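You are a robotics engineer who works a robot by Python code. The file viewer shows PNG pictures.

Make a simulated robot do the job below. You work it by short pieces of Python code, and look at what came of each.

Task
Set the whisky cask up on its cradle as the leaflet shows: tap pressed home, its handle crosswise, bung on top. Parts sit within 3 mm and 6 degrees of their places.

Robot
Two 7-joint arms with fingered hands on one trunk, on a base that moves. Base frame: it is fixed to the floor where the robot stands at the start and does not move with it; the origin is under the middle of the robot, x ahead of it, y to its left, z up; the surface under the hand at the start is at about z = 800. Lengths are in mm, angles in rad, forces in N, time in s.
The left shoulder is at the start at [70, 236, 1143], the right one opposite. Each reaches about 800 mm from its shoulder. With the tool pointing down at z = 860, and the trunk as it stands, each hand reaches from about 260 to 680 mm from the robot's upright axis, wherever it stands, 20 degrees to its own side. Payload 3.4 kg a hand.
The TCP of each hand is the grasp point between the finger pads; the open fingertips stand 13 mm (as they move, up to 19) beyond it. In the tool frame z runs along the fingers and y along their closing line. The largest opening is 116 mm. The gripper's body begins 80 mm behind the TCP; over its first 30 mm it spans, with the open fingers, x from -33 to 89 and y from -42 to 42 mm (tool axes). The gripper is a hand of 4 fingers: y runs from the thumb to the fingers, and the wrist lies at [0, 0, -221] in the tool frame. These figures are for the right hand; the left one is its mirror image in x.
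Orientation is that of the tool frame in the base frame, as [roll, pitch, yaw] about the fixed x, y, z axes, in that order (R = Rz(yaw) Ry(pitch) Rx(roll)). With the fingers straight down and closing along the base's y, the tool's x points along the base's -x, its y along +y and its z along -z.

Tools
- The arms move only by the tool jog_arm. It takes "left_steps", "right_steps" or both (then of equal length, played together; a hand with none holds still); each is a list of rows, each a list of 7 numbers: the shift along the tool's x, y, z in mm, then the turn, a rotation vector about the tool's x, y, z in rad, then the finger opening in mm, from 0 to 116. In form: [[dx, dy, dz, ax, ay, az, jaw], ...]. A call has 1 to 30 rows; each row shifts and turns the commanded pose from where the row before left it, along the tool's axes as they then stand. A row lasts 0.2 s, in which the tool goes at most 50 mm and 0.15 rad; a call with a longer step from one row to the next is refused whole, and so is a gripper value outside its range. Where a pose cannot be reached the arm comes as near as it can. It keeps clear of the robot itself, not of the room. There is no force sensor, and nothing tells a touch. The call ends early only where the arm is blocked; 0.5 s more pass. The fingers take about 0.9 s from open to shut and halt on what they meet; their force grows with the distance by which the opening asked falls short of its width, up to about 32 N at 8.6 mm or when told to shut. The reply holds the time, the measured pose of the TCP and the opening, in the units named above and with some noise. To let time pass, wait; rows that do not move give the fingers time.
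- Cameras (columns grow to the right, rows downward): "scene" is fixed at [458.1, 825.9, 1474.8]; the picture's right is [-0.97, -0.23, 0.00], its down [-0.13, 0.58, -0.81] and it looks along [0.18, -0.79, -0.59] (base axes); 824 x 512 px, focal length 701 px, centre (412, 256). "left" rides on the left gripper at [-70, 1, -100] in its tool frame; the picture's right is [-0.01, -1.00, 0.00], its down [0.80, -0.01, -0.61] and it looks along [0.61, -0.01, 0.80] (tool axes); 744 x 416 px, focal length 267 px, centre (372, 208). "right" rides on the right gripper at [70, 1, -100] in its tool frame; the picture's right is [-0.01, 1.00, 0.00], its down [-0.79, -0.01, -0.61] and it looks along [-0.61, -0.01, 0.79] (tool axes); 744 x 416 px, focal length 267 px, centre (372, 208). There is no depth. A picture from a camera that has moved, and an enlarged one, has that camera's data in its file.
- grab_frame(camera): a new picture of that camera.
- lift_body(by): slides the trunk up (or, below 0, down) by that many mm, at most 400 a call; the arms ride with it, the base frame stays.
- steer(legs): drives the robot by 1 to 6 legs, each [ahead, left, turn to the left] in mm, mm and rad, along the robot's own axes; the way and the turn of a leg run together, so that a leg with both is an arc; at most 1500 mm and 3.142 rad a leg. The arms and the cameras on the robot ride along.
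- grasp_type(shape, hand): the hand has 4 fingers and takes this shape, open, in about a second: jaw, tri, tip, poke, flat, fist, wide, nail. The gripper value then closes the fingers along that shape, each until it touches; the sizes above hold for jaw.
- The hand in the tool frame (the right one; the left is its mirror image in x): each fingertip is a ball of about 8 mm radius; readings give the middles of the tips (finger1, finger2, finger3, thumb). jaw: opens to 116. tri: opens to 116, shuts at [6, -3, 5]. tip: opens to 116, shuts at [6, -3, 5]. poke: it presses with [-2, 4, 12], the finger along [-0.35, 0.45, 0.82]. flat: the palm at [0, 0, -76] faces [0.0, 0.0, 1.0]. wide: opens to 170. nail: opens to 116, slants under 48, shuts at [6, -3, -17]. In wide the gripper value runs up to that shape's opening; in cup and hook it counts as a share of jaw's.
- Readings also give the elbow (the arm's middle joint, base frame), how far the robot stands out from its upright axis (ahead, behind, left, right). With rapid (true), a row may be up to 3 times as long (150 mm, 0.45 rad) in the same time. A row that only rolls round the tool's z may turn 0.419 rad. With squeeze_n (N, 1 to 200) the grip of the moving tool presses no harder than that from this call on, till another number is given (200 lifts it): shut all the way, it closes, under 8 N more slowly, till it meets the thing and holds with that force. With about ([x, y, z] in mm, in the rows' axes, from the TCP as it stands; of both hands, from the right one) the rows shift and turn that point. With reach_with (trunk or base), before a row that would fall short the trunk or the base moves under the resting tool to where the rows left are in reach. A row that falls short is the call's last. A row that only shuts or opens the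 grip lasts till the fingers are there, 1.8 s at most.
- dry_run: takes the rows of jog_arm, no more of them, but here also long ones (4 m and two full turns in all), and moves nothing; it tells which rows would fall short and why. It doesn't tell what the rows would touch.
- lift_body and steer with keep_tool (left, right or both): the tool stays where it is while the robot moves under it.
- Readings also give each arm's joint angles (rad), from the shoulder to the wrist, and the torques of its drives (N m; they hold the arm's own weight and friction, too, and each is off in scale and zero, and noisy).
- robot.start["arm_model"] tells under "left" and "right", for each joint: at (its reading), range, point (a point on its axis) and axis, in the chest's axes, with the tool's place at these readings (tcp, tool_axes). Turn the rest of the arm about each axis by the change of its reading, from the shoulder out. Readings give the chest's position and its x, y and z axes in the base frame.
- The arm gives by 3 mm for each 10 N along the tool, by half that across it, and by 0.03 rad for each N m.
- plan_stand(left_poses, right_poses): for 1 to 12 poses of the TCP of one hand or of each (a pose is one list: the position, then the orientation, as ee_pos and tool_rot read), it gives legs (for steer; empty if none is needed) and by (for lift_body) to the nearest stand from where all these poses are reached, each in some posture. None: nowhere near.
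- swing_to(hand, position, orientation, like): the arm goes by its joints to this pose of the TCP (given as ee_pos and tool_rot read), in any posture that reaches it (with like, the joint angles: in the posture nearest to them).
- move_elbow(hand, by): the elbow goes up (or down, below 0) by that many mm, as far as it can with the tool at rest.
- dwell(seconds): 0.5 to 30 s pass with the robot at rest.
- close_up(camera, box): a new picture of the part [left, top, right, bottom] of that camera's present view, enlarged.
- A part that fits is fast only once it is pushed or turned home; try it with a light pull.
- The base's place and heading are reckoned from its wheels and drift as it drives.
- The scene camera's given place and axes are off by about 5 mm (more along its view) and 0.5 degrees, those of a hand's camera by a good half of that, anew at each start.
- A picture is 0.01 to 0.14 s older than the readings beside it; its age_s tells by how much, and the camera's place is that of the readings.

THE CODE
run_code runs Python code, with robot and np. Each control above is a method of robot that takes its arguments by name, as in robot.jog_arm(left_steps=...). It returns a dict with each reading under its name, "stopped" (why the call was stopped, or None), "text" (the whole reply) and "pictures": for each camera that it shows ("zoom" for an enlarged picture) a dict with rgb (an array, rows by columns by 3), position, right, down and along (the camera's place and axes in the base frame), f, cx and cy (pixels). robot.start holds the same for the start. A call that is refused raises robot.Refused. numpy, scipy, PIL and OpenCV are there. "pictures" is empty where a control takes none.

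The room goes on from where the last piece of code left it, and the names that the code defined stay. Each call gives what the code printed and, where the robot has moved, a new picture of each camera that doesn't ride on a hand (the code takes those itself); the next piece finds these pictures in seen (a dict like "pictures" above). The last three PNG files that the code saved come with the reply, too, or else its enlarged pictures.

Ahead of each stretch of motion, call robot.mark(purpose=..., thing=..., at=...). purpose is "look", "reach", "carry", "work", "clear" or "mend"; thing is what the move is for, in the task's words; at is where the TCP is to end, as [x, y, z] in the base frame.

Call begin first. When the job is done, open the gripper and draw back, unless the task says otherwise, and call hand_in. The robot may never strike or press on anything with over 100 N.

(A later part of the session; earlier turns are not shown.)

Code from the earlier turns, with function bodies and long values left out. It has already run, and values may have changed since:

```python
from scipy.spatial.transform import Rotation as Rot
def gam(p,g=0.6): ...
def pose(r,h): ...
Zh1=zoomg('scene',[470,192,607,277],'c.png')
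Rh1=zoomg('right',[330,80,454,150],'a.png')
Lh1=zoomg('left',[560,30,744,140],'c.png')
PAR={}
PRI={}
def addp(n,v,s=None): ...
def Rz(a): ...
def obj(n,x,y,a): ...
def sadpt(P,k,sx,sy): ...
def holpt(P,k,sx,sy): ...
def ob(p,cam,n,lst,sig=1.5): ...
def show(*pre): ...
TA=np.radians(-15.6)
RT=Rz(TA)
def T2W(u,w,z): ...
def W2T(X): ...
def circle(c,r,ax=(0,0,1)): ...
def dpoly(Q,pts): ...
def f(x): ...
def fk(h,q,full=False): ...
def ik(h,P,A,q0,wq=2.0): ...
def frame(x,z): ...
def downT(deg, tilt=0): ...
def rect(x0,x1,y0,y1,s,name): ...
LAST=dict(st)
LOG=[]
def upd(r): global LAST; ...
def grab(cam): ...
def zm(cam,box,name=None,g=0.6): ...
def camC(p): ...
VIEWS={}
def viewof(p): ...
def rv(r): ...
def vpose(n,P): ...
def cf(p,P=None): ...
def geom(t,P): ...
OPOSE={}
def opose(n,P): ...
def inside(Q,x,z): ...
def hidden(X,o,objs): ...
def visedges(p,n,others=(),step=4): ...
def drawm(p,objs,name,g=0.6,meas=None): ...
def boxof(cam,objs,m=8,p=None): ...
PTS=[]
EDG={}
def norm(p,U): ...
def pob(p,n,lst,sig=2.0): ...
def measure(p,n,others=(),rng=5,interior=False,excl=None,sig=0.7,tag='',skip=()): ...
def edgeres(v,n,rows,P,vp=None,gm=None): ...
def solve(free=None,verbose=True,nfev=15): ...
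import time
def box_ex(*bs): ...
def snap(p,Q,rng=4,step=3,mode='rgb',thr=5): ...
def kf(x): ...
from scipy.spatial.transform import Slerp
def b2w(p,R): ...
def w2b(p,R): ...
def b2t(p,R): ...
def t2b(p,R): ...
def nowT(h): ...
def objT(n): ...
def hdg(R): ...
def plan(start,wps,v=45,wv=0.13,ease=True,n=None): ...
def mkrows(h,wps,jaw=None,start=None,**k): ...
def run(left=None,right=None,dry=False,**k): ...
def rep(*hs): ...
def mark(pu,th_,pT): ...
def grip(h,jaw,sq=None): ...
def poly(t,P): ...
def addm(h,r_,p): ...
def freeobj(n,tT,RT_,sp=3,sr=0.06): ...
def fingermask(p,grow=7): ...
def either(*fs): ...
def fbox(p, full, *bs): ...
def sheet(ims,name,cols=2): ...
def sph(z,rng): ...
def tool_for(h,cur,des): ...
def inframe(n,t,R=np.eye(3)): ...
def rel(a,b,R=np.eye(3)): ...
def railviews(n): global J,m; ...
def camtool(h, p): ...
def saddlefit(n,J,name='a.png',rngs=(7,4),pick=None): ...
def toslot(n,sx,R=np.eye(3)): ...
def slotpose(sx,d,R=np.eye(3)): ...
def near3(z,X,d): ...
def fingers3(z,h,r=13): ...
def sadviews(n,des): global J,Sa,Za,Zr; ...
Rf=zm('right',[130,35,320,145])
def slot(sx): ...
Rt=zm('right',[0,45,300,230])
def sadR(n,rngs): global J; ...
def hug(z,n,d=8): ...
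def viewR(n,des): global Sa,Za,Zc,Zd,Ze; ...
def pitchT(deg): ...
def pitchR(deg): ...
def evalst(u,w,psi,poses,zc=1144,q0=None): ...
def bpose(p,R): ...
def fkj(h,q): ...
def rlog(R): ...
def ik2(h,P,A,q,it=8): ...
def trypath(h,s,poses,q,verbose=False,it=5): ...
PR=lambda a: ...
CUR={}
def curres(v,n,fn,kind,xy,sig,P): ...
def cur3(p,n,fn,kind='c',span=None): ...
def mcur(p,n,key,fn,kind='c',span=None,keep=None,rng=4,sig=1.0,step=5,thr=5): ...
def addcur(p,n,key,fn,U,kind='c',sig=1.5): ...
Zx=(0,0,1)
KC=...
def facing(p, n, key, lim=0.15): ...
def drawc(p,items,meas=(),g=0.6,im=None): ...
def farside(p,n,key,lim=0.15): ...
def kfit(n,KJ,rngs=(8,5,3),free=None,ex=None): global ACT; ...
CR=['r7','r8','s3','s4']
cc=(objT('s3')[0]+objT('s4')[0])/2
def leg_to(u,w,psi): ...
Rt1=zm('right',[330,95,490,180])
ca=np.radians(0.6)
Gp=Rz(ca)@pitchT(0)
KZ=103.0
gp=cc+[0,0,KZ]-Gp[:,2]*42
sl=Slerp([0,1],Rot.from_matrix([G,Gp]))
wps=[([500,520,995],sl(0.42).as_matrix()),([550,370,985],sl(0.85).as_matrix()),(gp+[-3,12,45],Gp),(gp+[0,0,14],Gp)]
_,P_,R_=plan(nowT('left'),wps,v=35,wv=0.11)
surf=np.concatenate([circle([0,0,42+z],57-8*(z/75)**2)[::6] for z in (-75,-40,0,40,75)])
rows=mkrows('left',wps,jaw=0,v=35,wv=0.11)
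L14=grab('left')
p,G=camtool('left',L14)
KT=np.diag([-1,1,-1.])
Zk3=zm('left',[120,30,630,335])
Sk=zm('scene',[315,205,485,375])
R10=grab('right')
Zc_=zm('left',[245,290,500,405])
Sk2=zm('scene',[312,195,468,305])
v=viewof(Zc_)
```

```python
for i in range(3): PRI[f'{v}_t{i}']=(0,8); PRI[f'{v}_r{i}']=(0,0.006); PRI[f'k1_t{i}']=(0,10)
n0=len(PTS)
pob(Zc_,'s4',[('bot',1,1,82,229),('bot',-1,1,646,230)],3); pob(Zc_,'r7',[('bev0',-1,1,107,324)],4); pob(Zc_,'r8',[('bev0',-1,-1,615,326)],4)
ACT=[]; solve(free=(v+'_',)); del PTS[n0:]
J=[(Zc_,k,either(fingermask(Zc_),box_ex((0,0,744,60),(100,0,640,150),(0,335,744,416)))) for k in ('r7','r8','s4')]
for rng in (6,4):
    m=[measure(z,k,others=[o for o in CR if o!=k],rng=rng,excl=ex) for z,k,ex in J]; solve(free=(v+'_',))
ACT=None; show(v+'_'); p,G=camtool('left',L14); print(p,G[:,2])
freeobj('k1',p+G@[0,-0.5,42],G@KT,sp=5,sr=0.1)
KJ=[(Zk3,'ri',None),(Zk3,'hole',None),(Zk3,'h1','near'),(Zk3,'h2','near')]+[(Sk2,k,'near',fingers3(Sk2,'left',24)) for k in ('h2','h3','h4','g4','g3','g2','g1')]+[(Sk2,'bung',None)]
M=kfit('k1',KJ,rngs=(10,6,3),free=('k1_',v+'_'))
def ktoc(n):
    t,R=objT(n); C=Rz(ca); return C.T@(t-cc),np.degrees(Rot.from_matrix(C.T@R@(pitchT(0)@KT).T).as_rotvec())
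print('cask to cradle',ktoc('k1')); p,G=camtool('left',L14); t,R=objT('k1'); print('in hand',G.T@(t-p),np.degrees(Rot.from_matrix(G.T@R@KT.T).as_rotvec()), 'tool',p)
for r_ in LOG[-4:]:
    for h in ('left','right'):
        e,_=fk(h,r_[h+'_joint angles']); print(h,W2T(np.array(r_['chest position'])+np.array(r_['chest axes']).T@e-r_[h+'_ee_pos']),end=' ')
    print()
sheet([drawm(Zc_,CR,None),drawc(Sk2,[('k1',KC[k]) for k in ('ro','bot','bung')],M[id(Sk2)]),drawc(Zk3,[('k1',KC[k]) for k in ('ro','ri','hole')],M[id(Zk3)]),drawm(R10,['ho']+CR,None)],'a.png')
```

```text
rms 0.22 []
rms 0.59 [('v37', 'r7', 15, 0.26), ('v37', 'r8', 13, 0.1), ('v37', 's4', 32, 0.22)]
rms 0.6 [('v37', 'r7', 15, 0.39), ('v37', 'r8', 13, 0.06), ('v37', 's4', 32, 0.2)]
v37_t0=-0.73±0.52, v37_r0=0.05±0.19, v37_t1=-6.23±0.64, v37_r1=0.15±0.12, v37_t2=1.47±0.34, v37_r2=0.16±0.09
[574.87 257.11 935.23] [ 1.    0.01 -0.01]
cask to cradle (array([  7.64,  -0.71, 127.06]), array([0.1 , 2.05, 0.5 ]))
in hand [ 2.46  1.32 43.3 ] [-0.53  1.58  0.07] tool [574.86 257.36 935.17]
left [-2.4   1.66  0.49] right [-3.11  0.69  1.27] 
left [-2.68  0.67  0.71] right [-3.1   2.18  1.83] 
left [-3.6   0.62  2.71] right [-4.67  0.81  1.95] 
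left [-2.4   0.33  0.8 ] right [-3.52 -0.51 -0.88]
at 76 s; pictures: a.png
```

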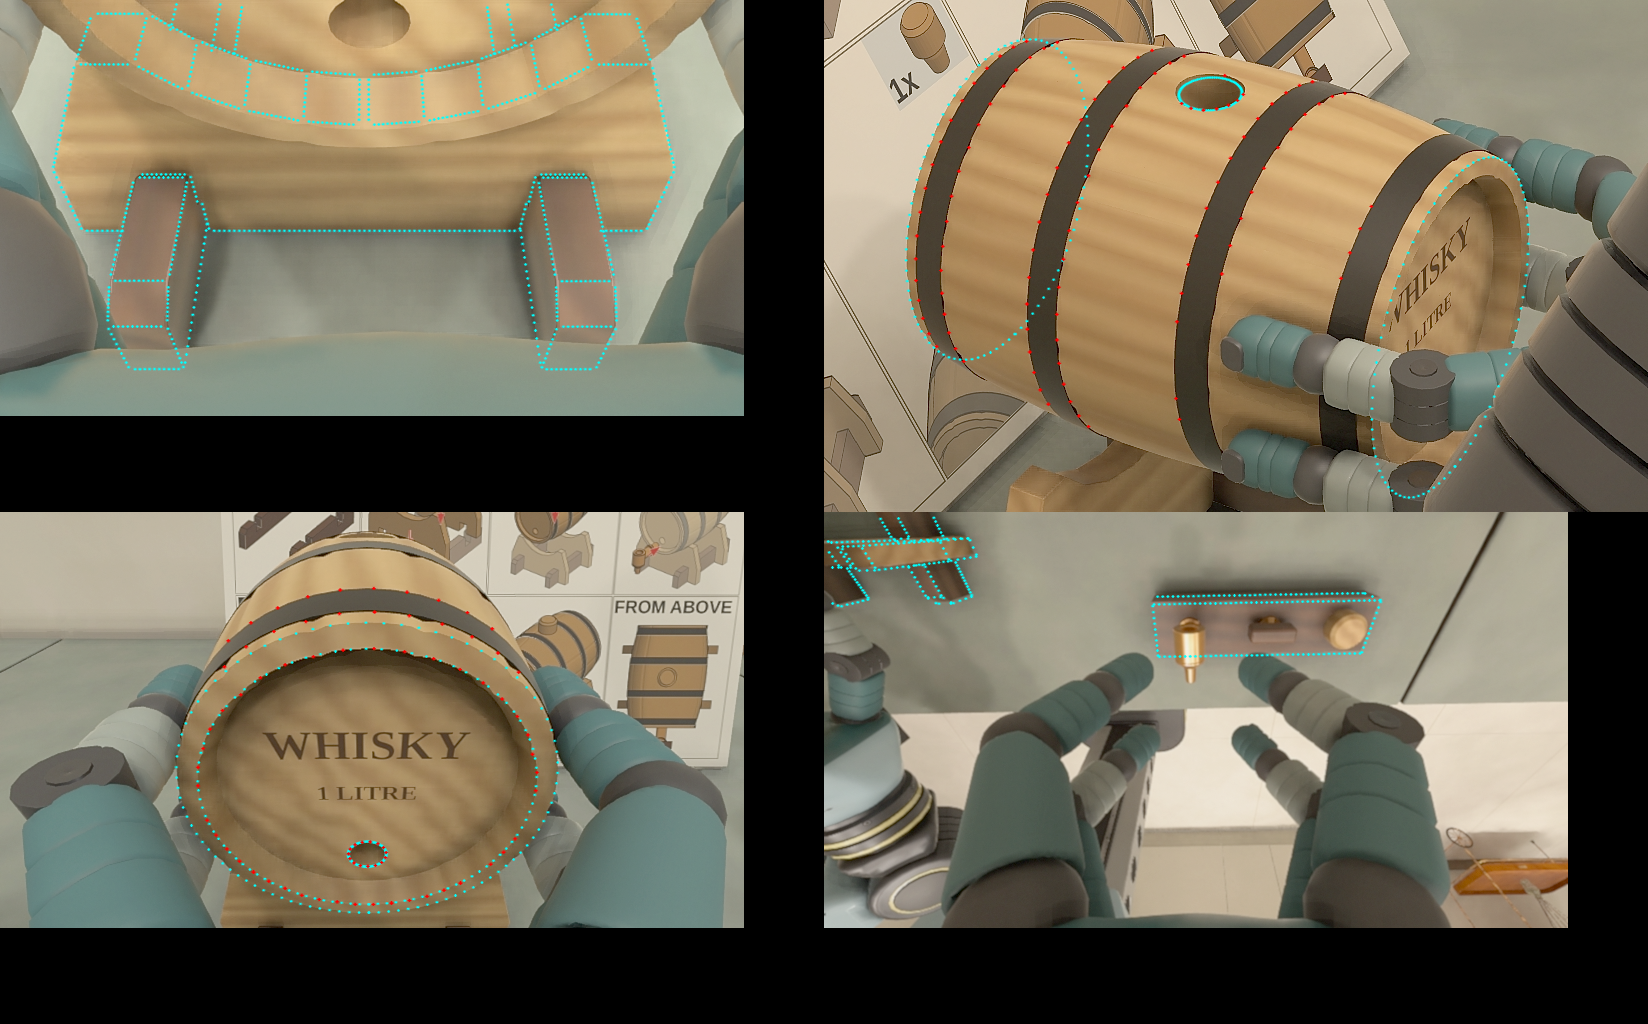

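```python
for i in range(3): PRI[f'{v}_t{i}']=(0,0.8); PRI[f'{v}_r{i}']=(0,0.0015)
for n in list(PRI):
    if n.split('_')[0] in OPOSE and '_t' in n: PRI[n]=(0,30)
PAR_old=dict(PAR); t0=time.time(); solve(nfev=25); print(time.time()-t0); show('scene','left','right','zt','st',v+'_')
cc=(objT('s3')[0]+objT('s4')[0])/2; print(cc,'cask to cradle',ktoc('k1')); p,G=camtool('left',L14); t,R=objT('k1'); print('in hand',G.T@(t-p),np.degrees(Rot.from_matrix(G.T@R@KT.T).as_rotvec()), 'tool',p,nowT('left')[0])
print({k:np.array([PAR[f'{k}_t{i}'] for i in range(3)]).round(1).tolist() for k in VIEWS if VIEWS[k]['cam']!='scene' and any(PAR[f'{k}_t{i}']!=0 for i in range(3))})
```

```text
code20:63: RuntimeWarning: invalid value encountered in sqrt
  J=r.jac*sc; SD.update(zip(names,sc*np.sqrt(np.diag(np.linalg.pinv(J.T@J)))))
rms 0.43 [('v2', 's3', 33, 0.16), ('v2', 's4', 40, 0.13), ('v34', 'r7', 22, 0.27), ('v34', 'r8', 26, 0.11), ('v34', 's3', 28, 0.46), ('v34', 's4', 19, 0.34), ('v34', 'ho', 16, 0.3), ('v36', 'r7', 12, 0.29), ('v36', 'r8', 28, 0.22), ('v36', 's4', 37, 0.3), ('v36', 'ho', 24, 0.14), ('v37', 'r7', 15, 0.26), ('v37', 'r8', 13, 0.13), ('v37', 's4', 32, 0.29)]
29.76479744911194
scene_t0=5.18±1.36, scene_r0=0.73±0.02, scene_t1=3.54±0.74, scene_r1=-0.16±0.07, scene_t2=3.88±0.75, scene_r2=-0.48±0.05, left_t0=-0.87±0.28, left_r0=0.32±0.03, left_t1=-1.80±0.37, left_r1=-0.18±0.04, left_t2=1.96±0.59, left_r2=0.29±0.05, right_t0=-0.40±0.27, right_r0=0.08±0.04, right_t1=-1.83±0.47, right_r1=0.17±0.04, right_t2=3.98±0.53, right_r2=-0.04±0.05, zt=802.01±0.63, st1_x=-4.61±0.71, st1_y=-7.60±0.74, st1_a=-0.45±0.07, st2_x=-3.08±0.93, st2_y=-6.79±0.91, st2_a=-0.39±0.09, v37_t0=-0.31±0.55, v37_r0=0.05±0.06, v37_t1=-1.20±0.70, v37_r1=0.04±0.07, v37_t2=-0.18±0.48, v37_r2=0.04±0.06
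[609.99 260.06 802.01] cask to cradle (array([  7.67,  -0.87, 126.98]), array([0.19, 2.07, 0.51]))
in hand [ 2.88  1.33 46.67] [-0.44  1.58  0.07] tool [571.04 257.39 932.27] [570.24 257.29 930.3 ]
{'v0': [-0.1, -0.5, -0.2], 'v1': [-1.1, -0.3, -0.1], 'v3': [0.2, -0.2, 0.3], 'v4': [0.1, -0.3, 0.1], 'v5': [-1.1, 0.4, 0.4], 'v6': [0.1, 1.7, 1.4], 'v7': [-0.0, 0.0, 0.0], 'v8': [-0.1, 0.4, 0.7], 'v9': [0.0, -0.0, -0.0], 'v10': [0.0, 0.0, -0.7], 'v11': [-0.1, -0.1, -1.2], 'v12': [0.8, 0.5, 0.3], 'v13': [0.3, -0.1, -0.3], 'v14': [-0.3, -0.8, 0.3], 'v15': [-0.0, -0.0, -0.0], 'v16': [1.1, 0.6, -0.8], 'v17': [-0.1, -0.2, -0.1], 'v18': [0.0, -0.0, 0.0], 'v19': [-0.3, -0.5, -0.3], 'v20': [0.0, -0.3, 0.0], 'v21': [0.1, 0.7, -0.4], 'v22': [0.0, -0.1, -0.1], 'v23': [0.0, -0.0, -0.0], 'v24': [-0.0, -0.0, -0.0], 'v25': [-0.0, -0.0, -0.0], 'v26': [-0.1, -0.1, -0.2], 'v27': [-0.7, 0.4, -0.1], 'v28': [0.9, 0.2, -0.2], 'v29': [0.0, -0.2, 0.3], 'v30': [-0.2, -0.1, 0.6], 'v31': [0.0, 0.0, -0.0], 'v32': [-0.2, -0.5, 0.4], 'v33': [0.0, 0.0, 0.0], 'v34': [0.4, 0.1, -0.5], 'v35': [-0.0, 0.0, 0.0], 'v36': [0.2, 0.4, -0.1], 'v37': [-0.3, -1.2, -0.2]}
at 76 s; pictures: none, as the robot has not moved
```

```python
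KR=Rz(ca)@pitchT(0)@KT
def kpose(d): return cc+Rz(ca)@np.array(d,float),KR
cur=objT('k1'); wps=[tool_for('left',cur,kpose([1,0,116])),tool_for('left',cur,kpose([0,0,105.5]))]
rows=mkrows('left',wps,n=4); r=run(left=rows,dry=True)
def caskviews(n,des):
    global L14,M
    freeobj(n,*des,sp=10,sr=0.1); L14=grab('left'); addm('left',LAST,L14); v=viewof(L14)
    Zk3=zm('left',[120,30,630,335]); Zc_=zm('left',[225,290,520,410]); Sk2=zm('scene',[312,205,468,315])
    J=[(Zc_,k,either(fingermask(Zc_),fbox(Zc_,L14,(0,0,744,300),(285,0,460,328),(0,385,744,416)))) for k in ('r7','r8','s4')]
    KJ=[(Zk3,'ri',None),(Zk3,'hole',None),(Zk3,'h1','near'),(Zk3,'h2','near')]+[(Sk2,k,'near',fingers3(Sk2,'left',24)) for k in ('h2','h3','h4','g4','g3','g2','g1')]+[(Sk2,'bung',None)]
    for rng in (10,6,3):
        m=[measure(z,k,others=[o for o in CR if o!=k],rng=rng+1,excl=ex) for z,k,ex in J]; M=kfit(n,KJ,rngs=(rng,),free=(n+'_',v+'_'))
    print('cask to cradle',ktoc(n))
    sheet([drawm(Zc_,CR,None),drawc(Sk2,[(n,KC[k]) for k in ('ro','bot','bung')],M[id(Sk2)])],'a.png')
if 'every row' in r['text']:
    run(left=rows); rep('left'); caskviews('k2',kpose([0,0,105.5]))
```

```text
4 rows: every row is in reach
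left fingertips at the last pose, as now bent (base frame): [[633.0, 161.0, 926.0], [635.0, 160.0, 888.0], [605.0, 52.0, 889.0], [604.0, 53.0, 927.0]]
["left joints allow a turn about the tool's z of: [1.047, -2.094]"]
left T [560.97 259.75 907.4 ] hdg -6.85 x [0.034, -0.004, -0.999] z [0.999, 0.001, 0.034] grip 94.7 
   q [ 2.   -0.09 -2.31  1.97 -2.79  1.74  0.86] tq [12.44  3.1   5.77 -3.48 -1.57  1.85  0.  ] elbow [ 354.  467. 1124.]
t 78.8 chest z 1028.0
cask to cradle (array([ -0.31,   0.6 , 105.61]), array([-0.38, -0.34, -0.07]))
at 79 s; pictures: scene, a.png
```

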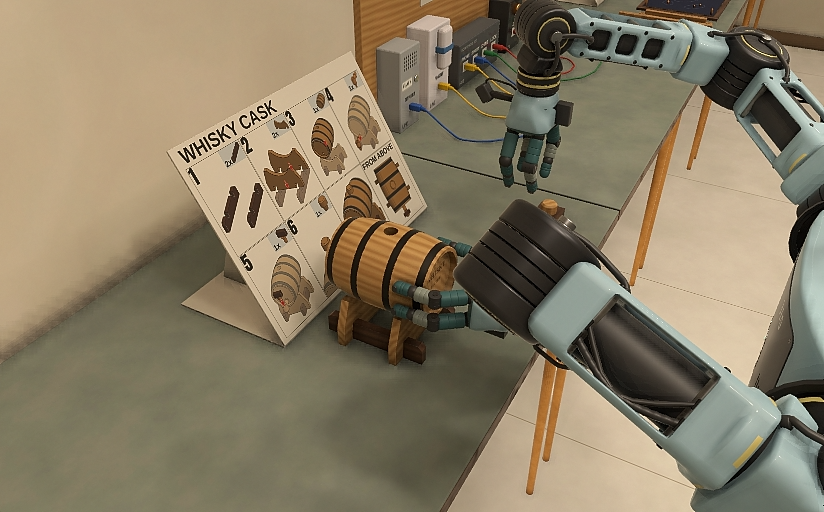

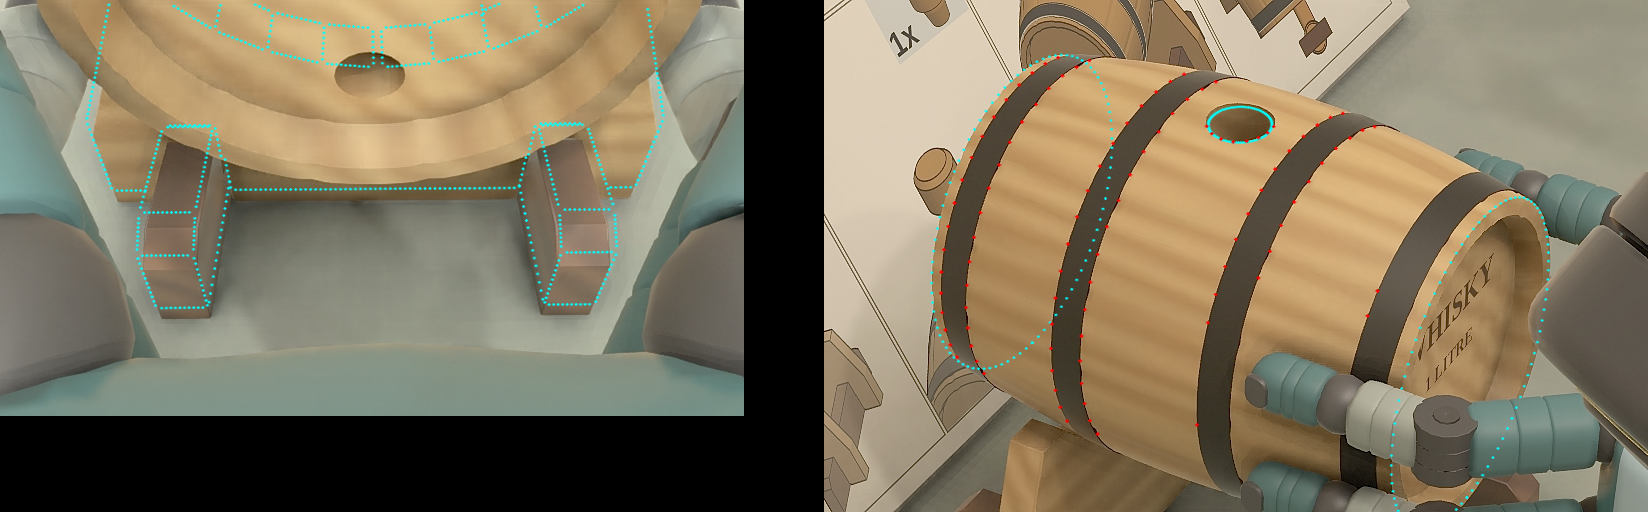

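```python
v=viewof(L14)
for i in range(3): PRI[f'{v}_t{i}']=(0,2)
Zc_=zm('left',[225,290,520,410]); n0=len(PTS)
for k in [k for k,e in EDG.items() if e[0]==v]: EDG.pop(k)
pob(Zc_,'s4',[('bot',1,1,119,202),('bot',-1,1,630,199)],2); pob(Zc_,'r7',[('bot',-1,1,162,319),('bot',-1,-1,210,318)],2); pob(Zc_,'r8',[('bot',-1,-1,590,315),('bot',-1,1,542,315)],2)
ACT=['k2']; solve(free=(v+'_','k2_')); del PTS[n0:]
J=[(Zc_,k,either(fingermask(Zc_),fbox(Zc_,L14,(0,0,744,300),(285,0,460,340),(0,392,744,416)))) for k in ('r7','r8','s4')]
for rng in (4,3):
    m=[measure(z,k,others=[o for o in CR if o!=k],rng=rng+1,excl=ex) for z,k,ex in J]; solve(free=(v+'_','k2_'))
ACT=None; show(v+'_'); print(ktoc('k2')); drawm(Zc_,CR,'a.png');
```

```text
rms 0.77 []
rms 0.68 [('v39', 'r7', 7, 6.9), ('v39', 'r8', 3, 0.13), ('v39', 's4', 8, 0.14)]
rms 0.56 [('v39', 'r7', 3, 0.26), ('v39', 'r8', 4, 0.15), ('v39', 's4', 8, 0.11)]
v39_t0=-0.05±0.26, v39_r0=-0.00±0.08, v39_t1=0.65±0.22, v39_r1=0.01±0.07, v39_t2=2.01±0.20, v39_r2=-0.01±0.08
(array([ -0.17,   0.43, 105.43]), array([-0.31, -0.4 , -0.11]))
at 79 s; pictures: a.png
```

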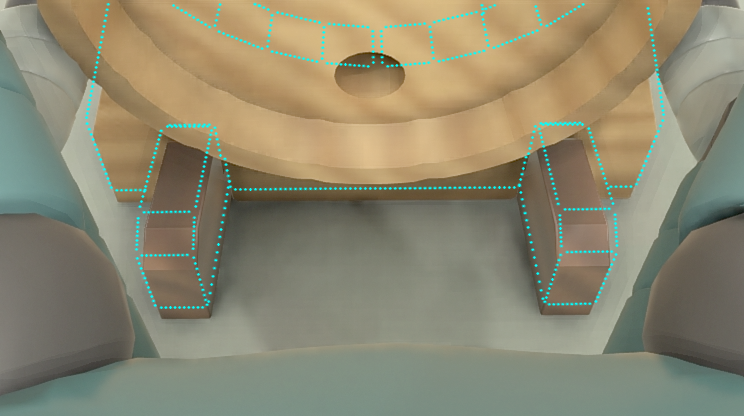

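```python
Sb=zm('scene',[322,285,459,370]); Zk3=zm('left',[120,30,630,335]); R10=grab('right'); Rc=zm('right',[0,0,190,110])
sheet([drawc(Sb,[('k2',KC[k]) for k in ('h3','g3','g4')],im=drawm(Sb,CR,None)),drawc(Zk3,[('k2',KC[k]) for k in ('ro','ri','hole')]),drawm(Rc,CR,None),drawm(L14,CR,None)],'a.png')
print(L14['position'],L14['age_s'],Zc_['position'],camtool('left',L14)[0],nowT('left')[0])
```

```text
[514.5 134.1 972. ] 0.046 [514.5 134.1 972. ] [561.95 260.67 904.19] [560.97 259.75 907.4 ]
at 79 s; pictures: a.png
```

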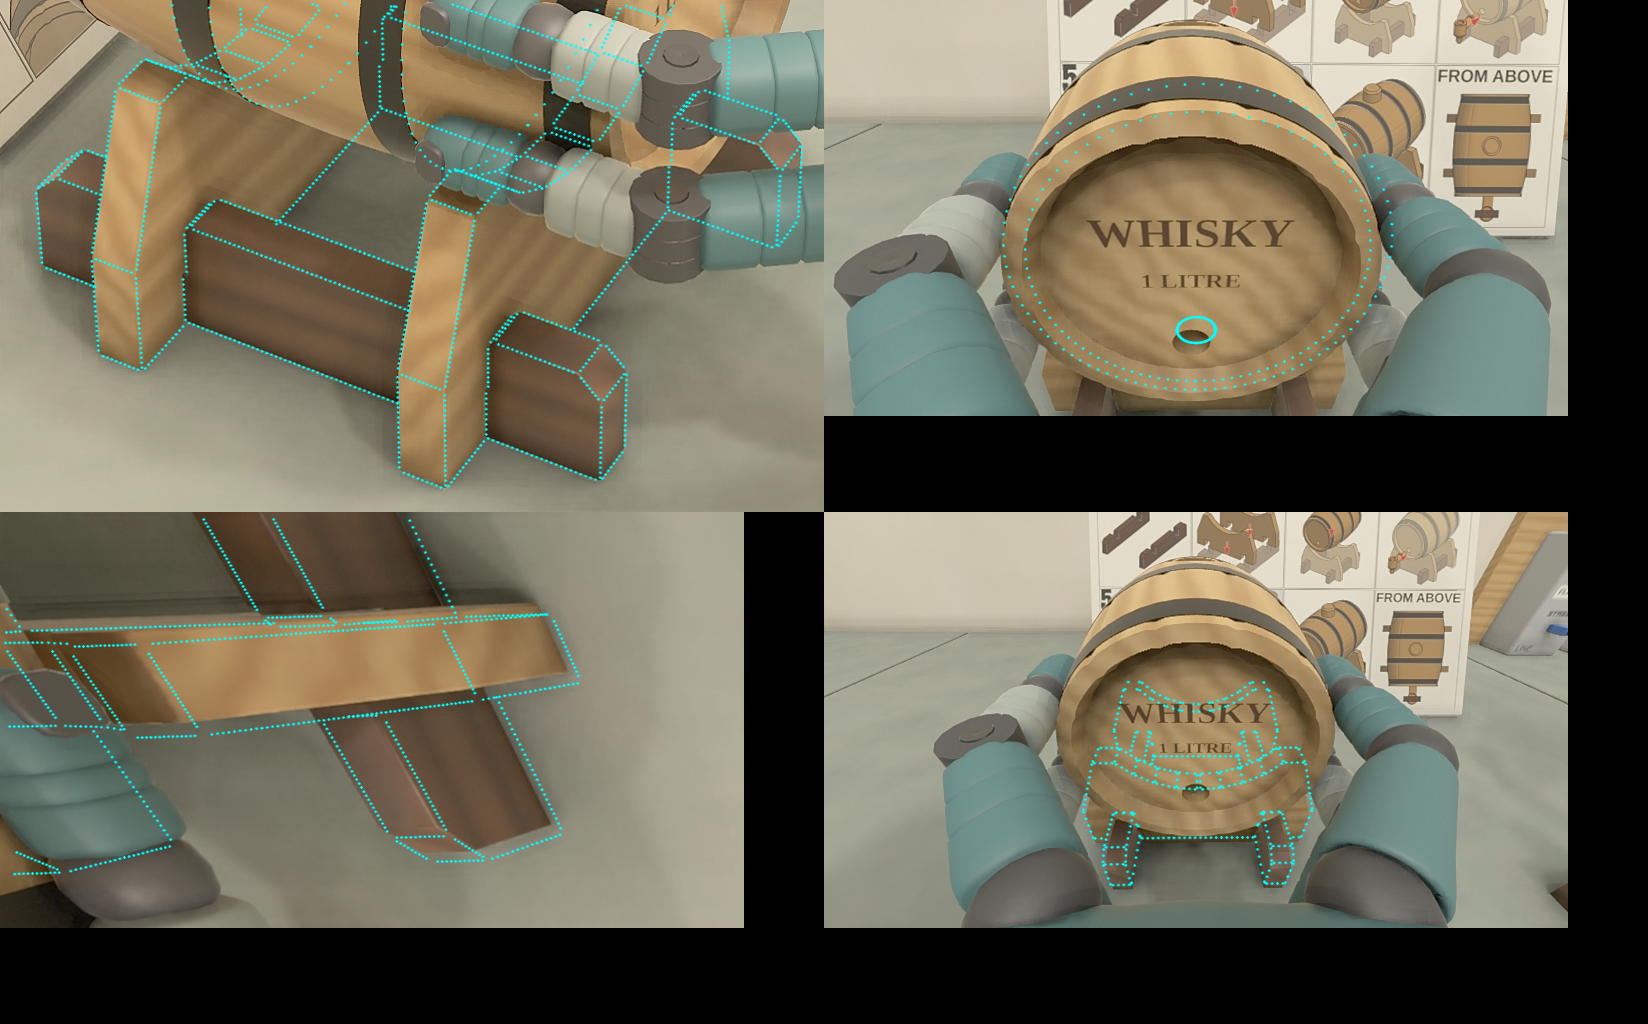

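```python
def clearview(v):
    for k in [k for k,e in EDG.items() if e[0]==v]: EDG.pop(k)
    for k in [k for k,e in CUR.items() if e[0]==v]: CUR.pop(k)
def clearobj(n):
    for k in [k for k,e in EDG.items() if e[1]==n]: EDG.pop(k)
    for k in [k for k,e in CUR.items() if e[1]==n]: CUR.pop(k)
def camT(v):
    o,C=vpose(v,PAR); return RT.T@o,RT.T@C
def carry_over(n_old,v_old,v_new):
    o,C=camT(v_old); t,R=objT(n_old); o2,C2=camT(v_new); return o2+C2@C.T@(t-o),C2@C.T@R
clearview(v); clearobj('k2'); n0=len(PTS)
for i in range(3): PAR[f'{v}_t{i}']=0
pob(Zc_,'s4',[('bot',1,1,119,202),('bot',-1,1,630,199)],2); pob(Zc_,'r7',[('bot',-1,1,162,319),('bot',-1,-1,210,318)],2); pob(Zc_,'r8',[('bot',-1,-1,590,315),('bot',-1,1,542,315)],2)
ACT=[]; solve(free=(v+'_',)); ACT=None
freeobj('k2',*carry_over('k1','v37',v),sp=10,sr=0.1); print(ktoc('k2'))
Sk2=zm('scene',[312,205,468,315])
KJ=[(Zk3,'ri',None),(Zk3,'hole',None),(Zk3,'h1','near'),(Zk3,'h2','near')]+[(Sk2,k,'near',fingers3(Sk2,'left',24)) for k in ('h2','h3','h4','g4','g3','g2','g1')]+[(Sk2,'bung',None)]
M=kfit('k2',KJ,rngs=(6,3),free=('k2_',v+'_')); print(ktoc('k2')); show(v+'_'); del PTS[n0:]
sheet([drawm(Zc_,CR,None),drawc(Zk3,[('k2',KC[k]) for k in ('ro','ri','hole')])],'a.png')
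```

```text
rms 0.59 []
(array([ -1.35,   2.13, 106.43]), array([-0.21, -0.33, -0.16]))
(array([ -1.35,   2.  , 106.72]), array([-0.26, -0.24, -0.3 ]))
v39_t0=-0.14±0.33, v39_r0=-0.01±0.07, v39_t1=-4.24±0.20, v39_r1=0.00±0.08, v39_t2=-1.52±0.32, v39_r2=-0.00±0.07
at 79 s; pictures: a.png
```

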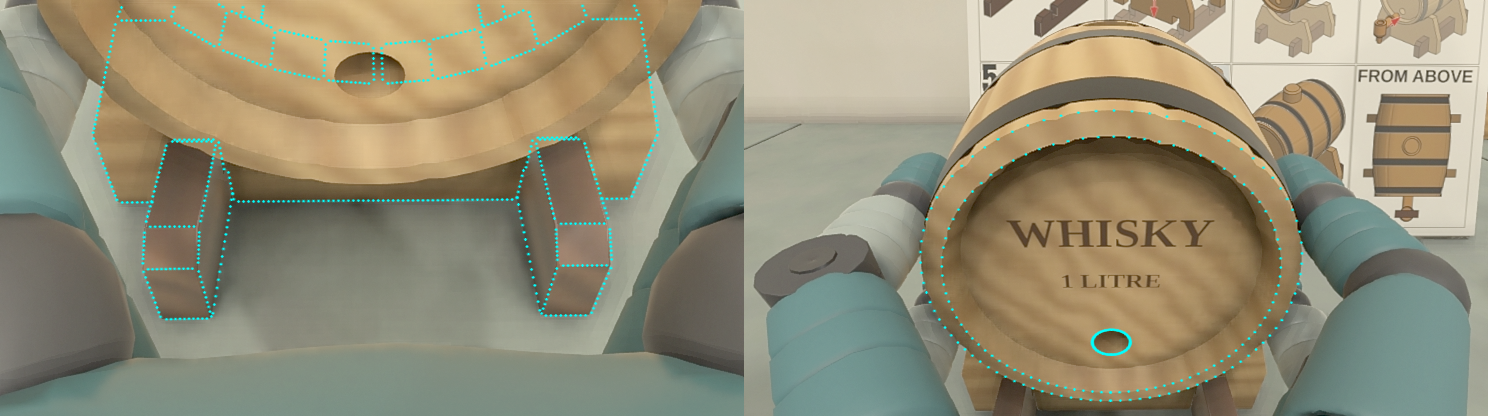

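```python
cur=objT('k2'); wps=[tool_for('left',cur,(kpose([-0.2,0.3,105])[0],cur[1])),tool_for('left',cur,(kpose([0,0.2,102.3])[0],cur[1]))]
run(left=mkrows('left',wps[:1],n=1,ease=False)+mkrows('left',wps[1:],start=wps[0],n=2,ease=False)); rep('left')
def caskscene(n,des,rngs=(8,5,3),h='left',seated=False):
    global M,Sk2
    freeobj(n,*des,sp=10,sr=0.1); Sk2=zm('scene',[312,205,468,315])
    if seated: PRI[n+'_t1']=(0,0.5)
    fm=either(fingers3(Sk2,'left',20),fingers3(Sk2,'right',20))
    KJ=[(Sk2,k,'near',fm) for k in ('h2','h3','h4','g4','g3','g2','g1')]+[(Sk2,'bung',None),(Sk2,'ri',None,fm)]
    M=kfit(n,KJ,rngs=rngs,free=(n+'_',)); print('cask to cradle',ktoc(n))
    Sb=zm('scene',[322,285,459,370]); sheet([drawc(Sk2,[(n,KC[k]) for k in ('ro','bot','bung','hole')],M[id(Sk2)]),drawm(Sb,CR,None)],'a.png')
caskscene('k3',kpose([0,0,103]),seated=True)
L15=grab('left'); sheet([gam(L14),gam(L15)],'b.png')
```

```text
["left joints allow a turn about the tool's z of: [0.698, -2.094]"]
left T [563.35 258.63 905.6 ] hdg -3.64 x [0.036, -0.002, -0.999] z [0.999, -0.002, 0.036] grip 94.7 
   q [ 2.03 -0.13 -2.35  1.95 -2.75  1.72  0.91] tq [ 9.14  2.63  3.99 -2.1  -0.36  0.78  0.07] elbow [ 351.  458. 1125.]
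t 80.1 chest z 1029.8
cask to cradle (array([  0.98,   0.09, 103.73]), array([ 0.56, -0.7 , -0.32]))
at 80 s; pictures: scene, a.png, b.png
```

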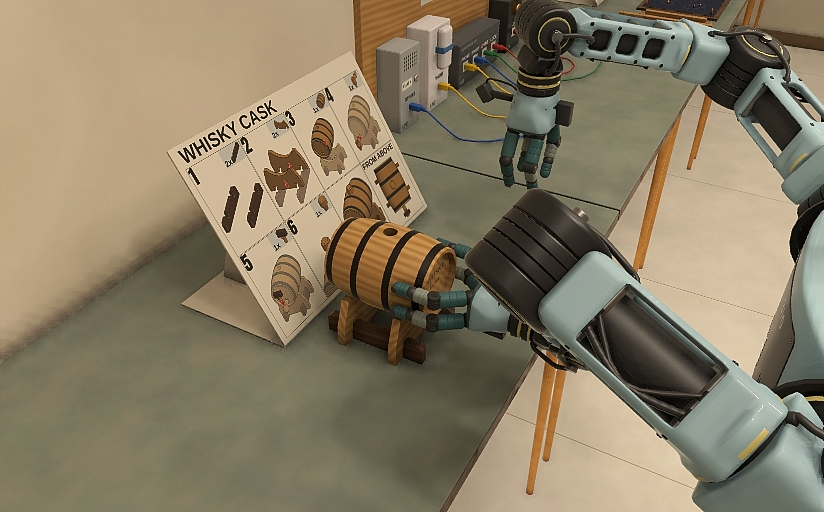

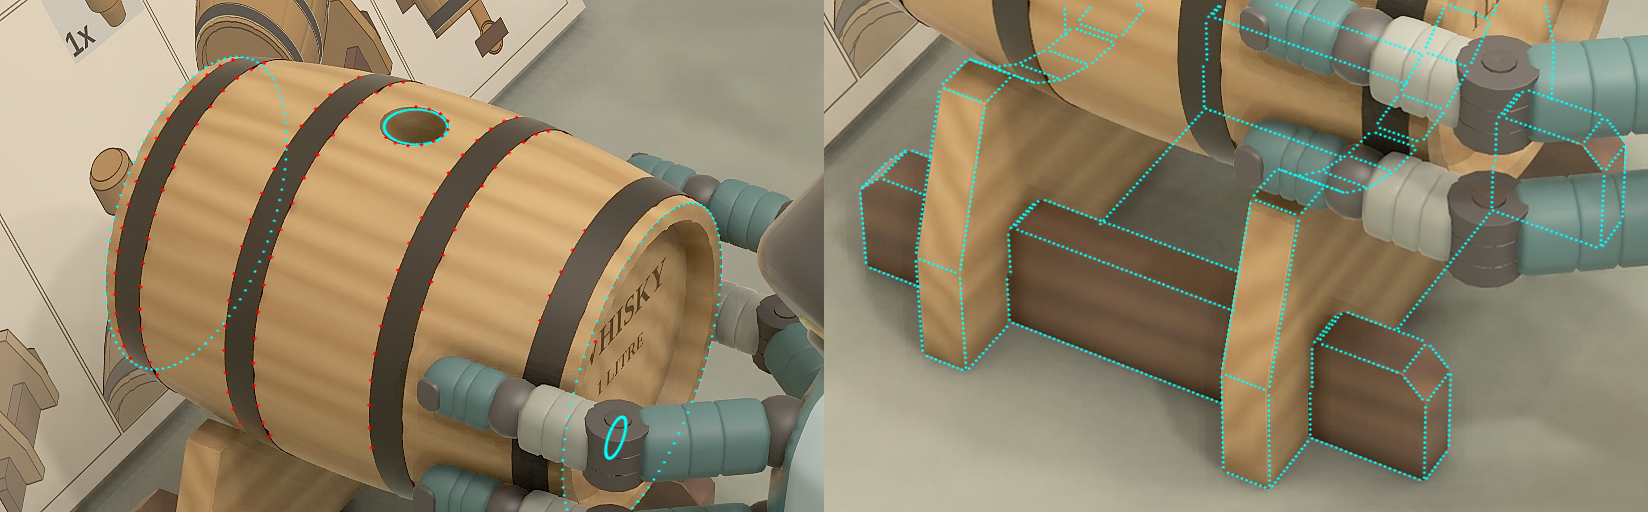

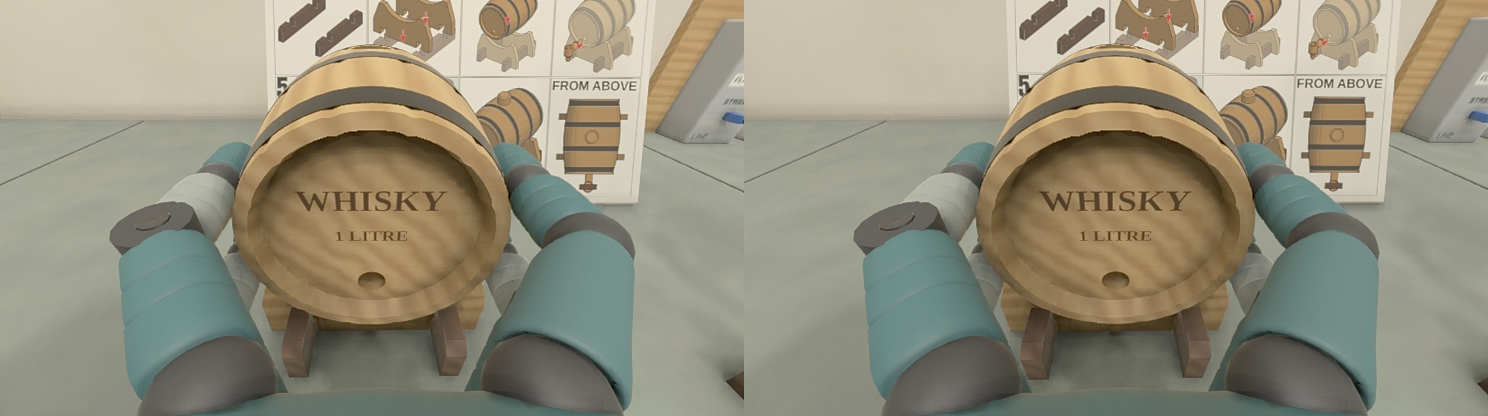

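```python
def handpts(ytip,side):  # spheres (x,y,z,r) of a hand in jaw or wide shape; side=+1 right, -1 left
    S=[]; yk=42+0.23*ytip
    for x in (-19,19):
        for s in (-1,1):
            ch=np.array([[x,s*30,-84],[x,s*yk,-45],[x,s*ytip,4]])
            for a,b,r in ((0,1,12),(1,2,9.5)): S+=[np.r_[ch[a]+(ch[b]-ch[a])*t,r] for t in np.linspace(0,1,7)]
    S+=[[x,y,-82,6] for x in (-27,0,27) for y in (-30,-15,0,15,30)]+[[-side*42,0,z,8] for z in (-100,-120,-140)]+[[side*76,y,-100,18] for y in (-5,5)]
    return np.array(S,float)
def caskdist(X,r):
    t,R=kpose([0,0,103.5]); Y=(X-t)@R; rad=np.hypot(Y[:,0],Y[:,1]); a=np.abs(Y[:,2]); d1=rad-(57.6-8*(np.minimum(a,75)/75)**2); d2=a-75
    return (np.where((d1>0)&(d2>0),np.hypot(d1,d2),np.maximum(d1,d2))-r)
C0=kpose([0,0,103.5])[0]; Q=Rz(ca); HP=72
hold=(C0+Q@[30,0,14],Q@pitchT(HP))
wps=[(C0+Q@[-47,0,18],Q@pitchT(20)),(C0+Q@[-30,0,42],Q@pitchT(45)),(C0+Q@[5,0,38],Q@pitchT(66)),hold]
cp=(camtool('left',L14)[0]+(nowT('left')[0]-b2t(*pose(LOG[-2],'left'))[0]),nowT('left')[1]); print(cp[0])
S=handpts(75,-1); _,P_,R_=plan(nowT('left'),wps)
print([round(float(caskdist(P1+S[:,:3]@R1.T,S[:,3]).min()),1) for P1,R1 in zip(P_,R_)])
rows=mkrows('left',wps,jaw=134); r=run(left=rows,dry=True)
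```

```text
[564.27 259.74 908.39]
[7.1, 6.7, 5.8, 6.2, 7.8, 10.8, 13.2, 14.5, 14.3, 13.7, 12.9, 9.1, 5.5]
12 rows: every row is in reach
left fingertips at the last pose, as now bent (base frame): [[723.0, 137.0, 918.0], [688.0, 146.0, 906.0], [660.0, 37.0, 906.0], [695.0, 29.0, 918.0]]
at 80 s; pictures: scene
```

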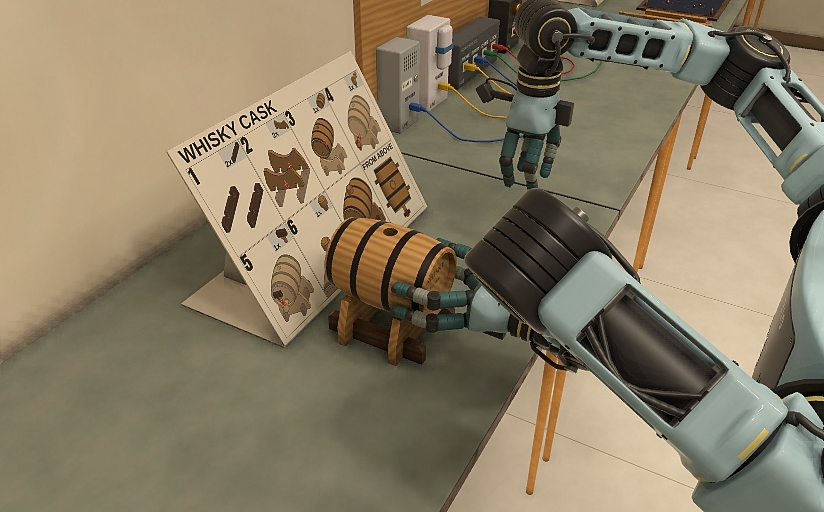

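```python
mark('clear','cask',nowT('left')[0]); grip('left',140)
caskscene('k4',kpose([1,0,103.5]),seated=True)
wps=[(C0+Q@[-54,0,18],Q@pitchT(18)),(C0+Q@[-34,0,46],Q@pitchT(45)),(C0+Q@[8,0,42],Q@pitchT(67)),(C0+Q@[27,0,27],hold[1])]
rows=mkrows('left',wps,jaw=140); r=run(left=rows,dry=True)
if 'every row' in r['text']:
    mark('reach','cask',hold[0]); run(left=rows); rep('left'); print(LAST['left_fingertips'])
    L16=grab('left'); addm('left',LAST,L16); Sk=zm('scene',[290,130,510,380])
    sheet([drawc(L16,[('k4',KC[k]) for k in ('bung','h3','g3','g2','bot')]),drawc(Sk,[('k4',KC[k]) for k in ('ro','bot','bung','hole')])],'b.png')
```

```text
["left joints allow a turn about the tool's z of: [0.698, -2.094]"]
left grip 139.9 [[-18.6, 77.8, -2.9], [19.4, 78.0, -2.1], [18.9, -78.2, -1.6], [-18.8, -77.9, -3.6]]
cask to cradle (array([  0.99,   0.23, 103.71]), array([ 0.71, -0.38, -0.15]))
12 rows: every row is in reach
left fingertips at the last pose, as now bent (base frame): [[723.0, 158.0, 942.0], [688.0, 167.0, 929.0], [649.0, 16.0, 929.0], [684.0, 7.0, 942.0]]
["left joints allow a turn about the tool's z of: [2.269, -3.665]"]
left T [635.94 259.2  931.9 ] hdg -179.49 x [-0.953, -0.008, -0.304] z [0.304, -0.001, -0.953] grip 140.4 
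   q [ 1.93  0.   -1.8   0.94 -1.4   1.42 -0.64] tq [13.75  2.54  5.18 -2.11 -0.35 -0.06  0.05] elbow [ 361.  483. 1122.]
t 84.4 chest z 1029.7
[[-18.6, 77.8, -2.9], [19.4, 78.0, -2.1], [18.9, -78.2, -1.6], [-18.8, -77.9, -3.6]]
at 84 s; pictures: scene, a.png, b.png
```

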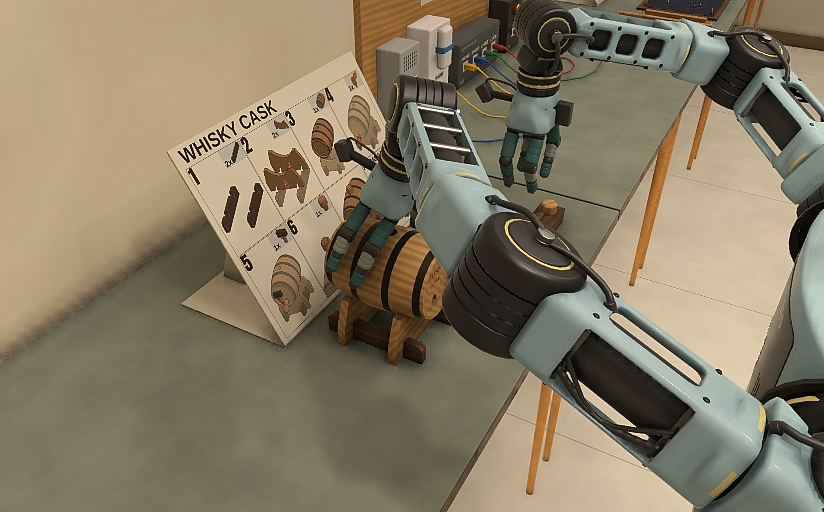

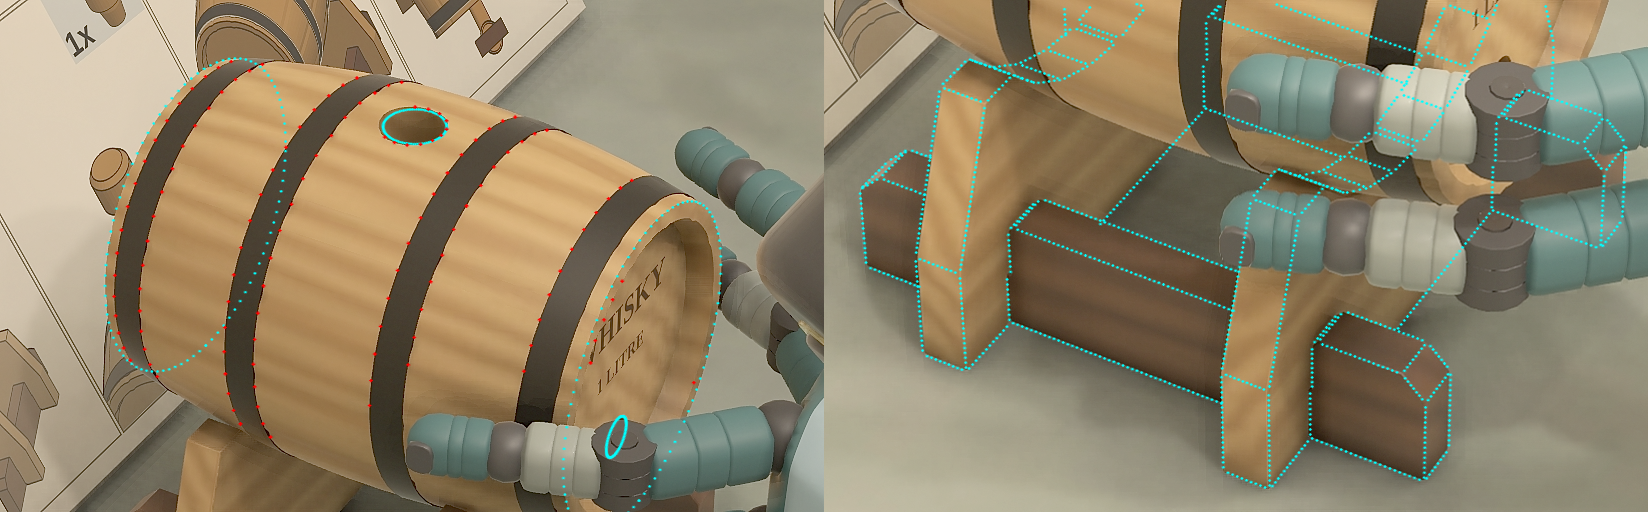

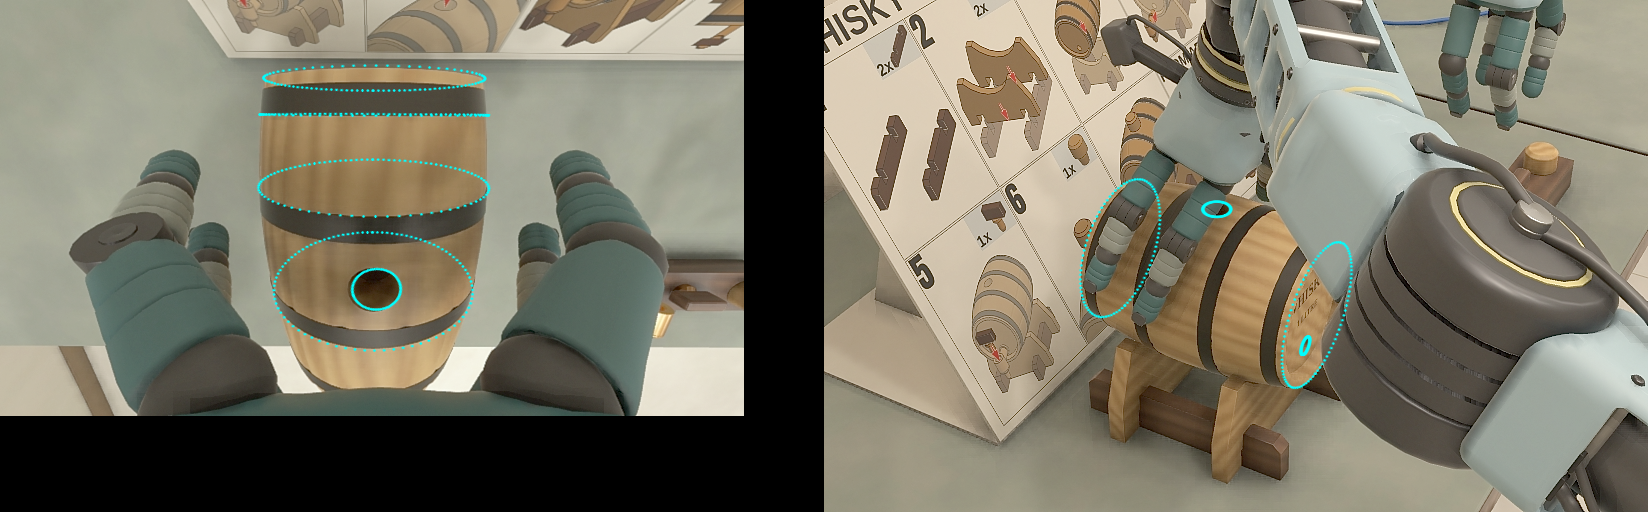

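```python
for k,v_ in dict(tb=34,tr=11,tt=11,tc=14,te=32,ter=3.3,tfr=10,tfh=3,tnr=7.5,tsr=6.5).items(): addp(k,v_,3)
Xx=(1,0,0)
TC=dict(top=lambda P:((P['tt'],0,P['tb']),Xx,P['tr']),sock=lambda P:((P['tt'],0,P['tb']),Xx,P['tsr']),cone=lambda P:((-P['tc'],0,P['tb']),Xx,P['tr']),end=lambda P:((-P['te'],0,P['tb']),Xx,P['ter']),
 fl=lambda P:((0,0,P['tfh']),Zx,P['tfr']),fl0=lambda P:((0,0,0),Zx,P['tfr']),body=lambda P:((0,0,P['tb']),Xx,P['tr']),neck=lambda P:((0,0,0),Zx,P['tnr']))
hT,hR=objT('ho'); w_=RT@(hT+hR@[60,0,0]); obj('t0',w_[0],w_[1],TA); OPOSE['t0']=lambda P:(np.array([P['t0_x'],P['t0_y'],P['zt']+26]),Rz(P['t0_a']))
def tapitems(n): return [(n,TC[k]) for k in ('top','sock','cone','end','fl')]+[(n,TC['body'],'y',(-14,11)),(n,TC['neck'],'y',(3,23))]
sheet([drawc(z,tapitems('t0')) for z in (Rh1,Lh1,Zh1,Rf,Rt,Rt1)],'a.png')
```

```text
at 84 s; pictures: a.png
```

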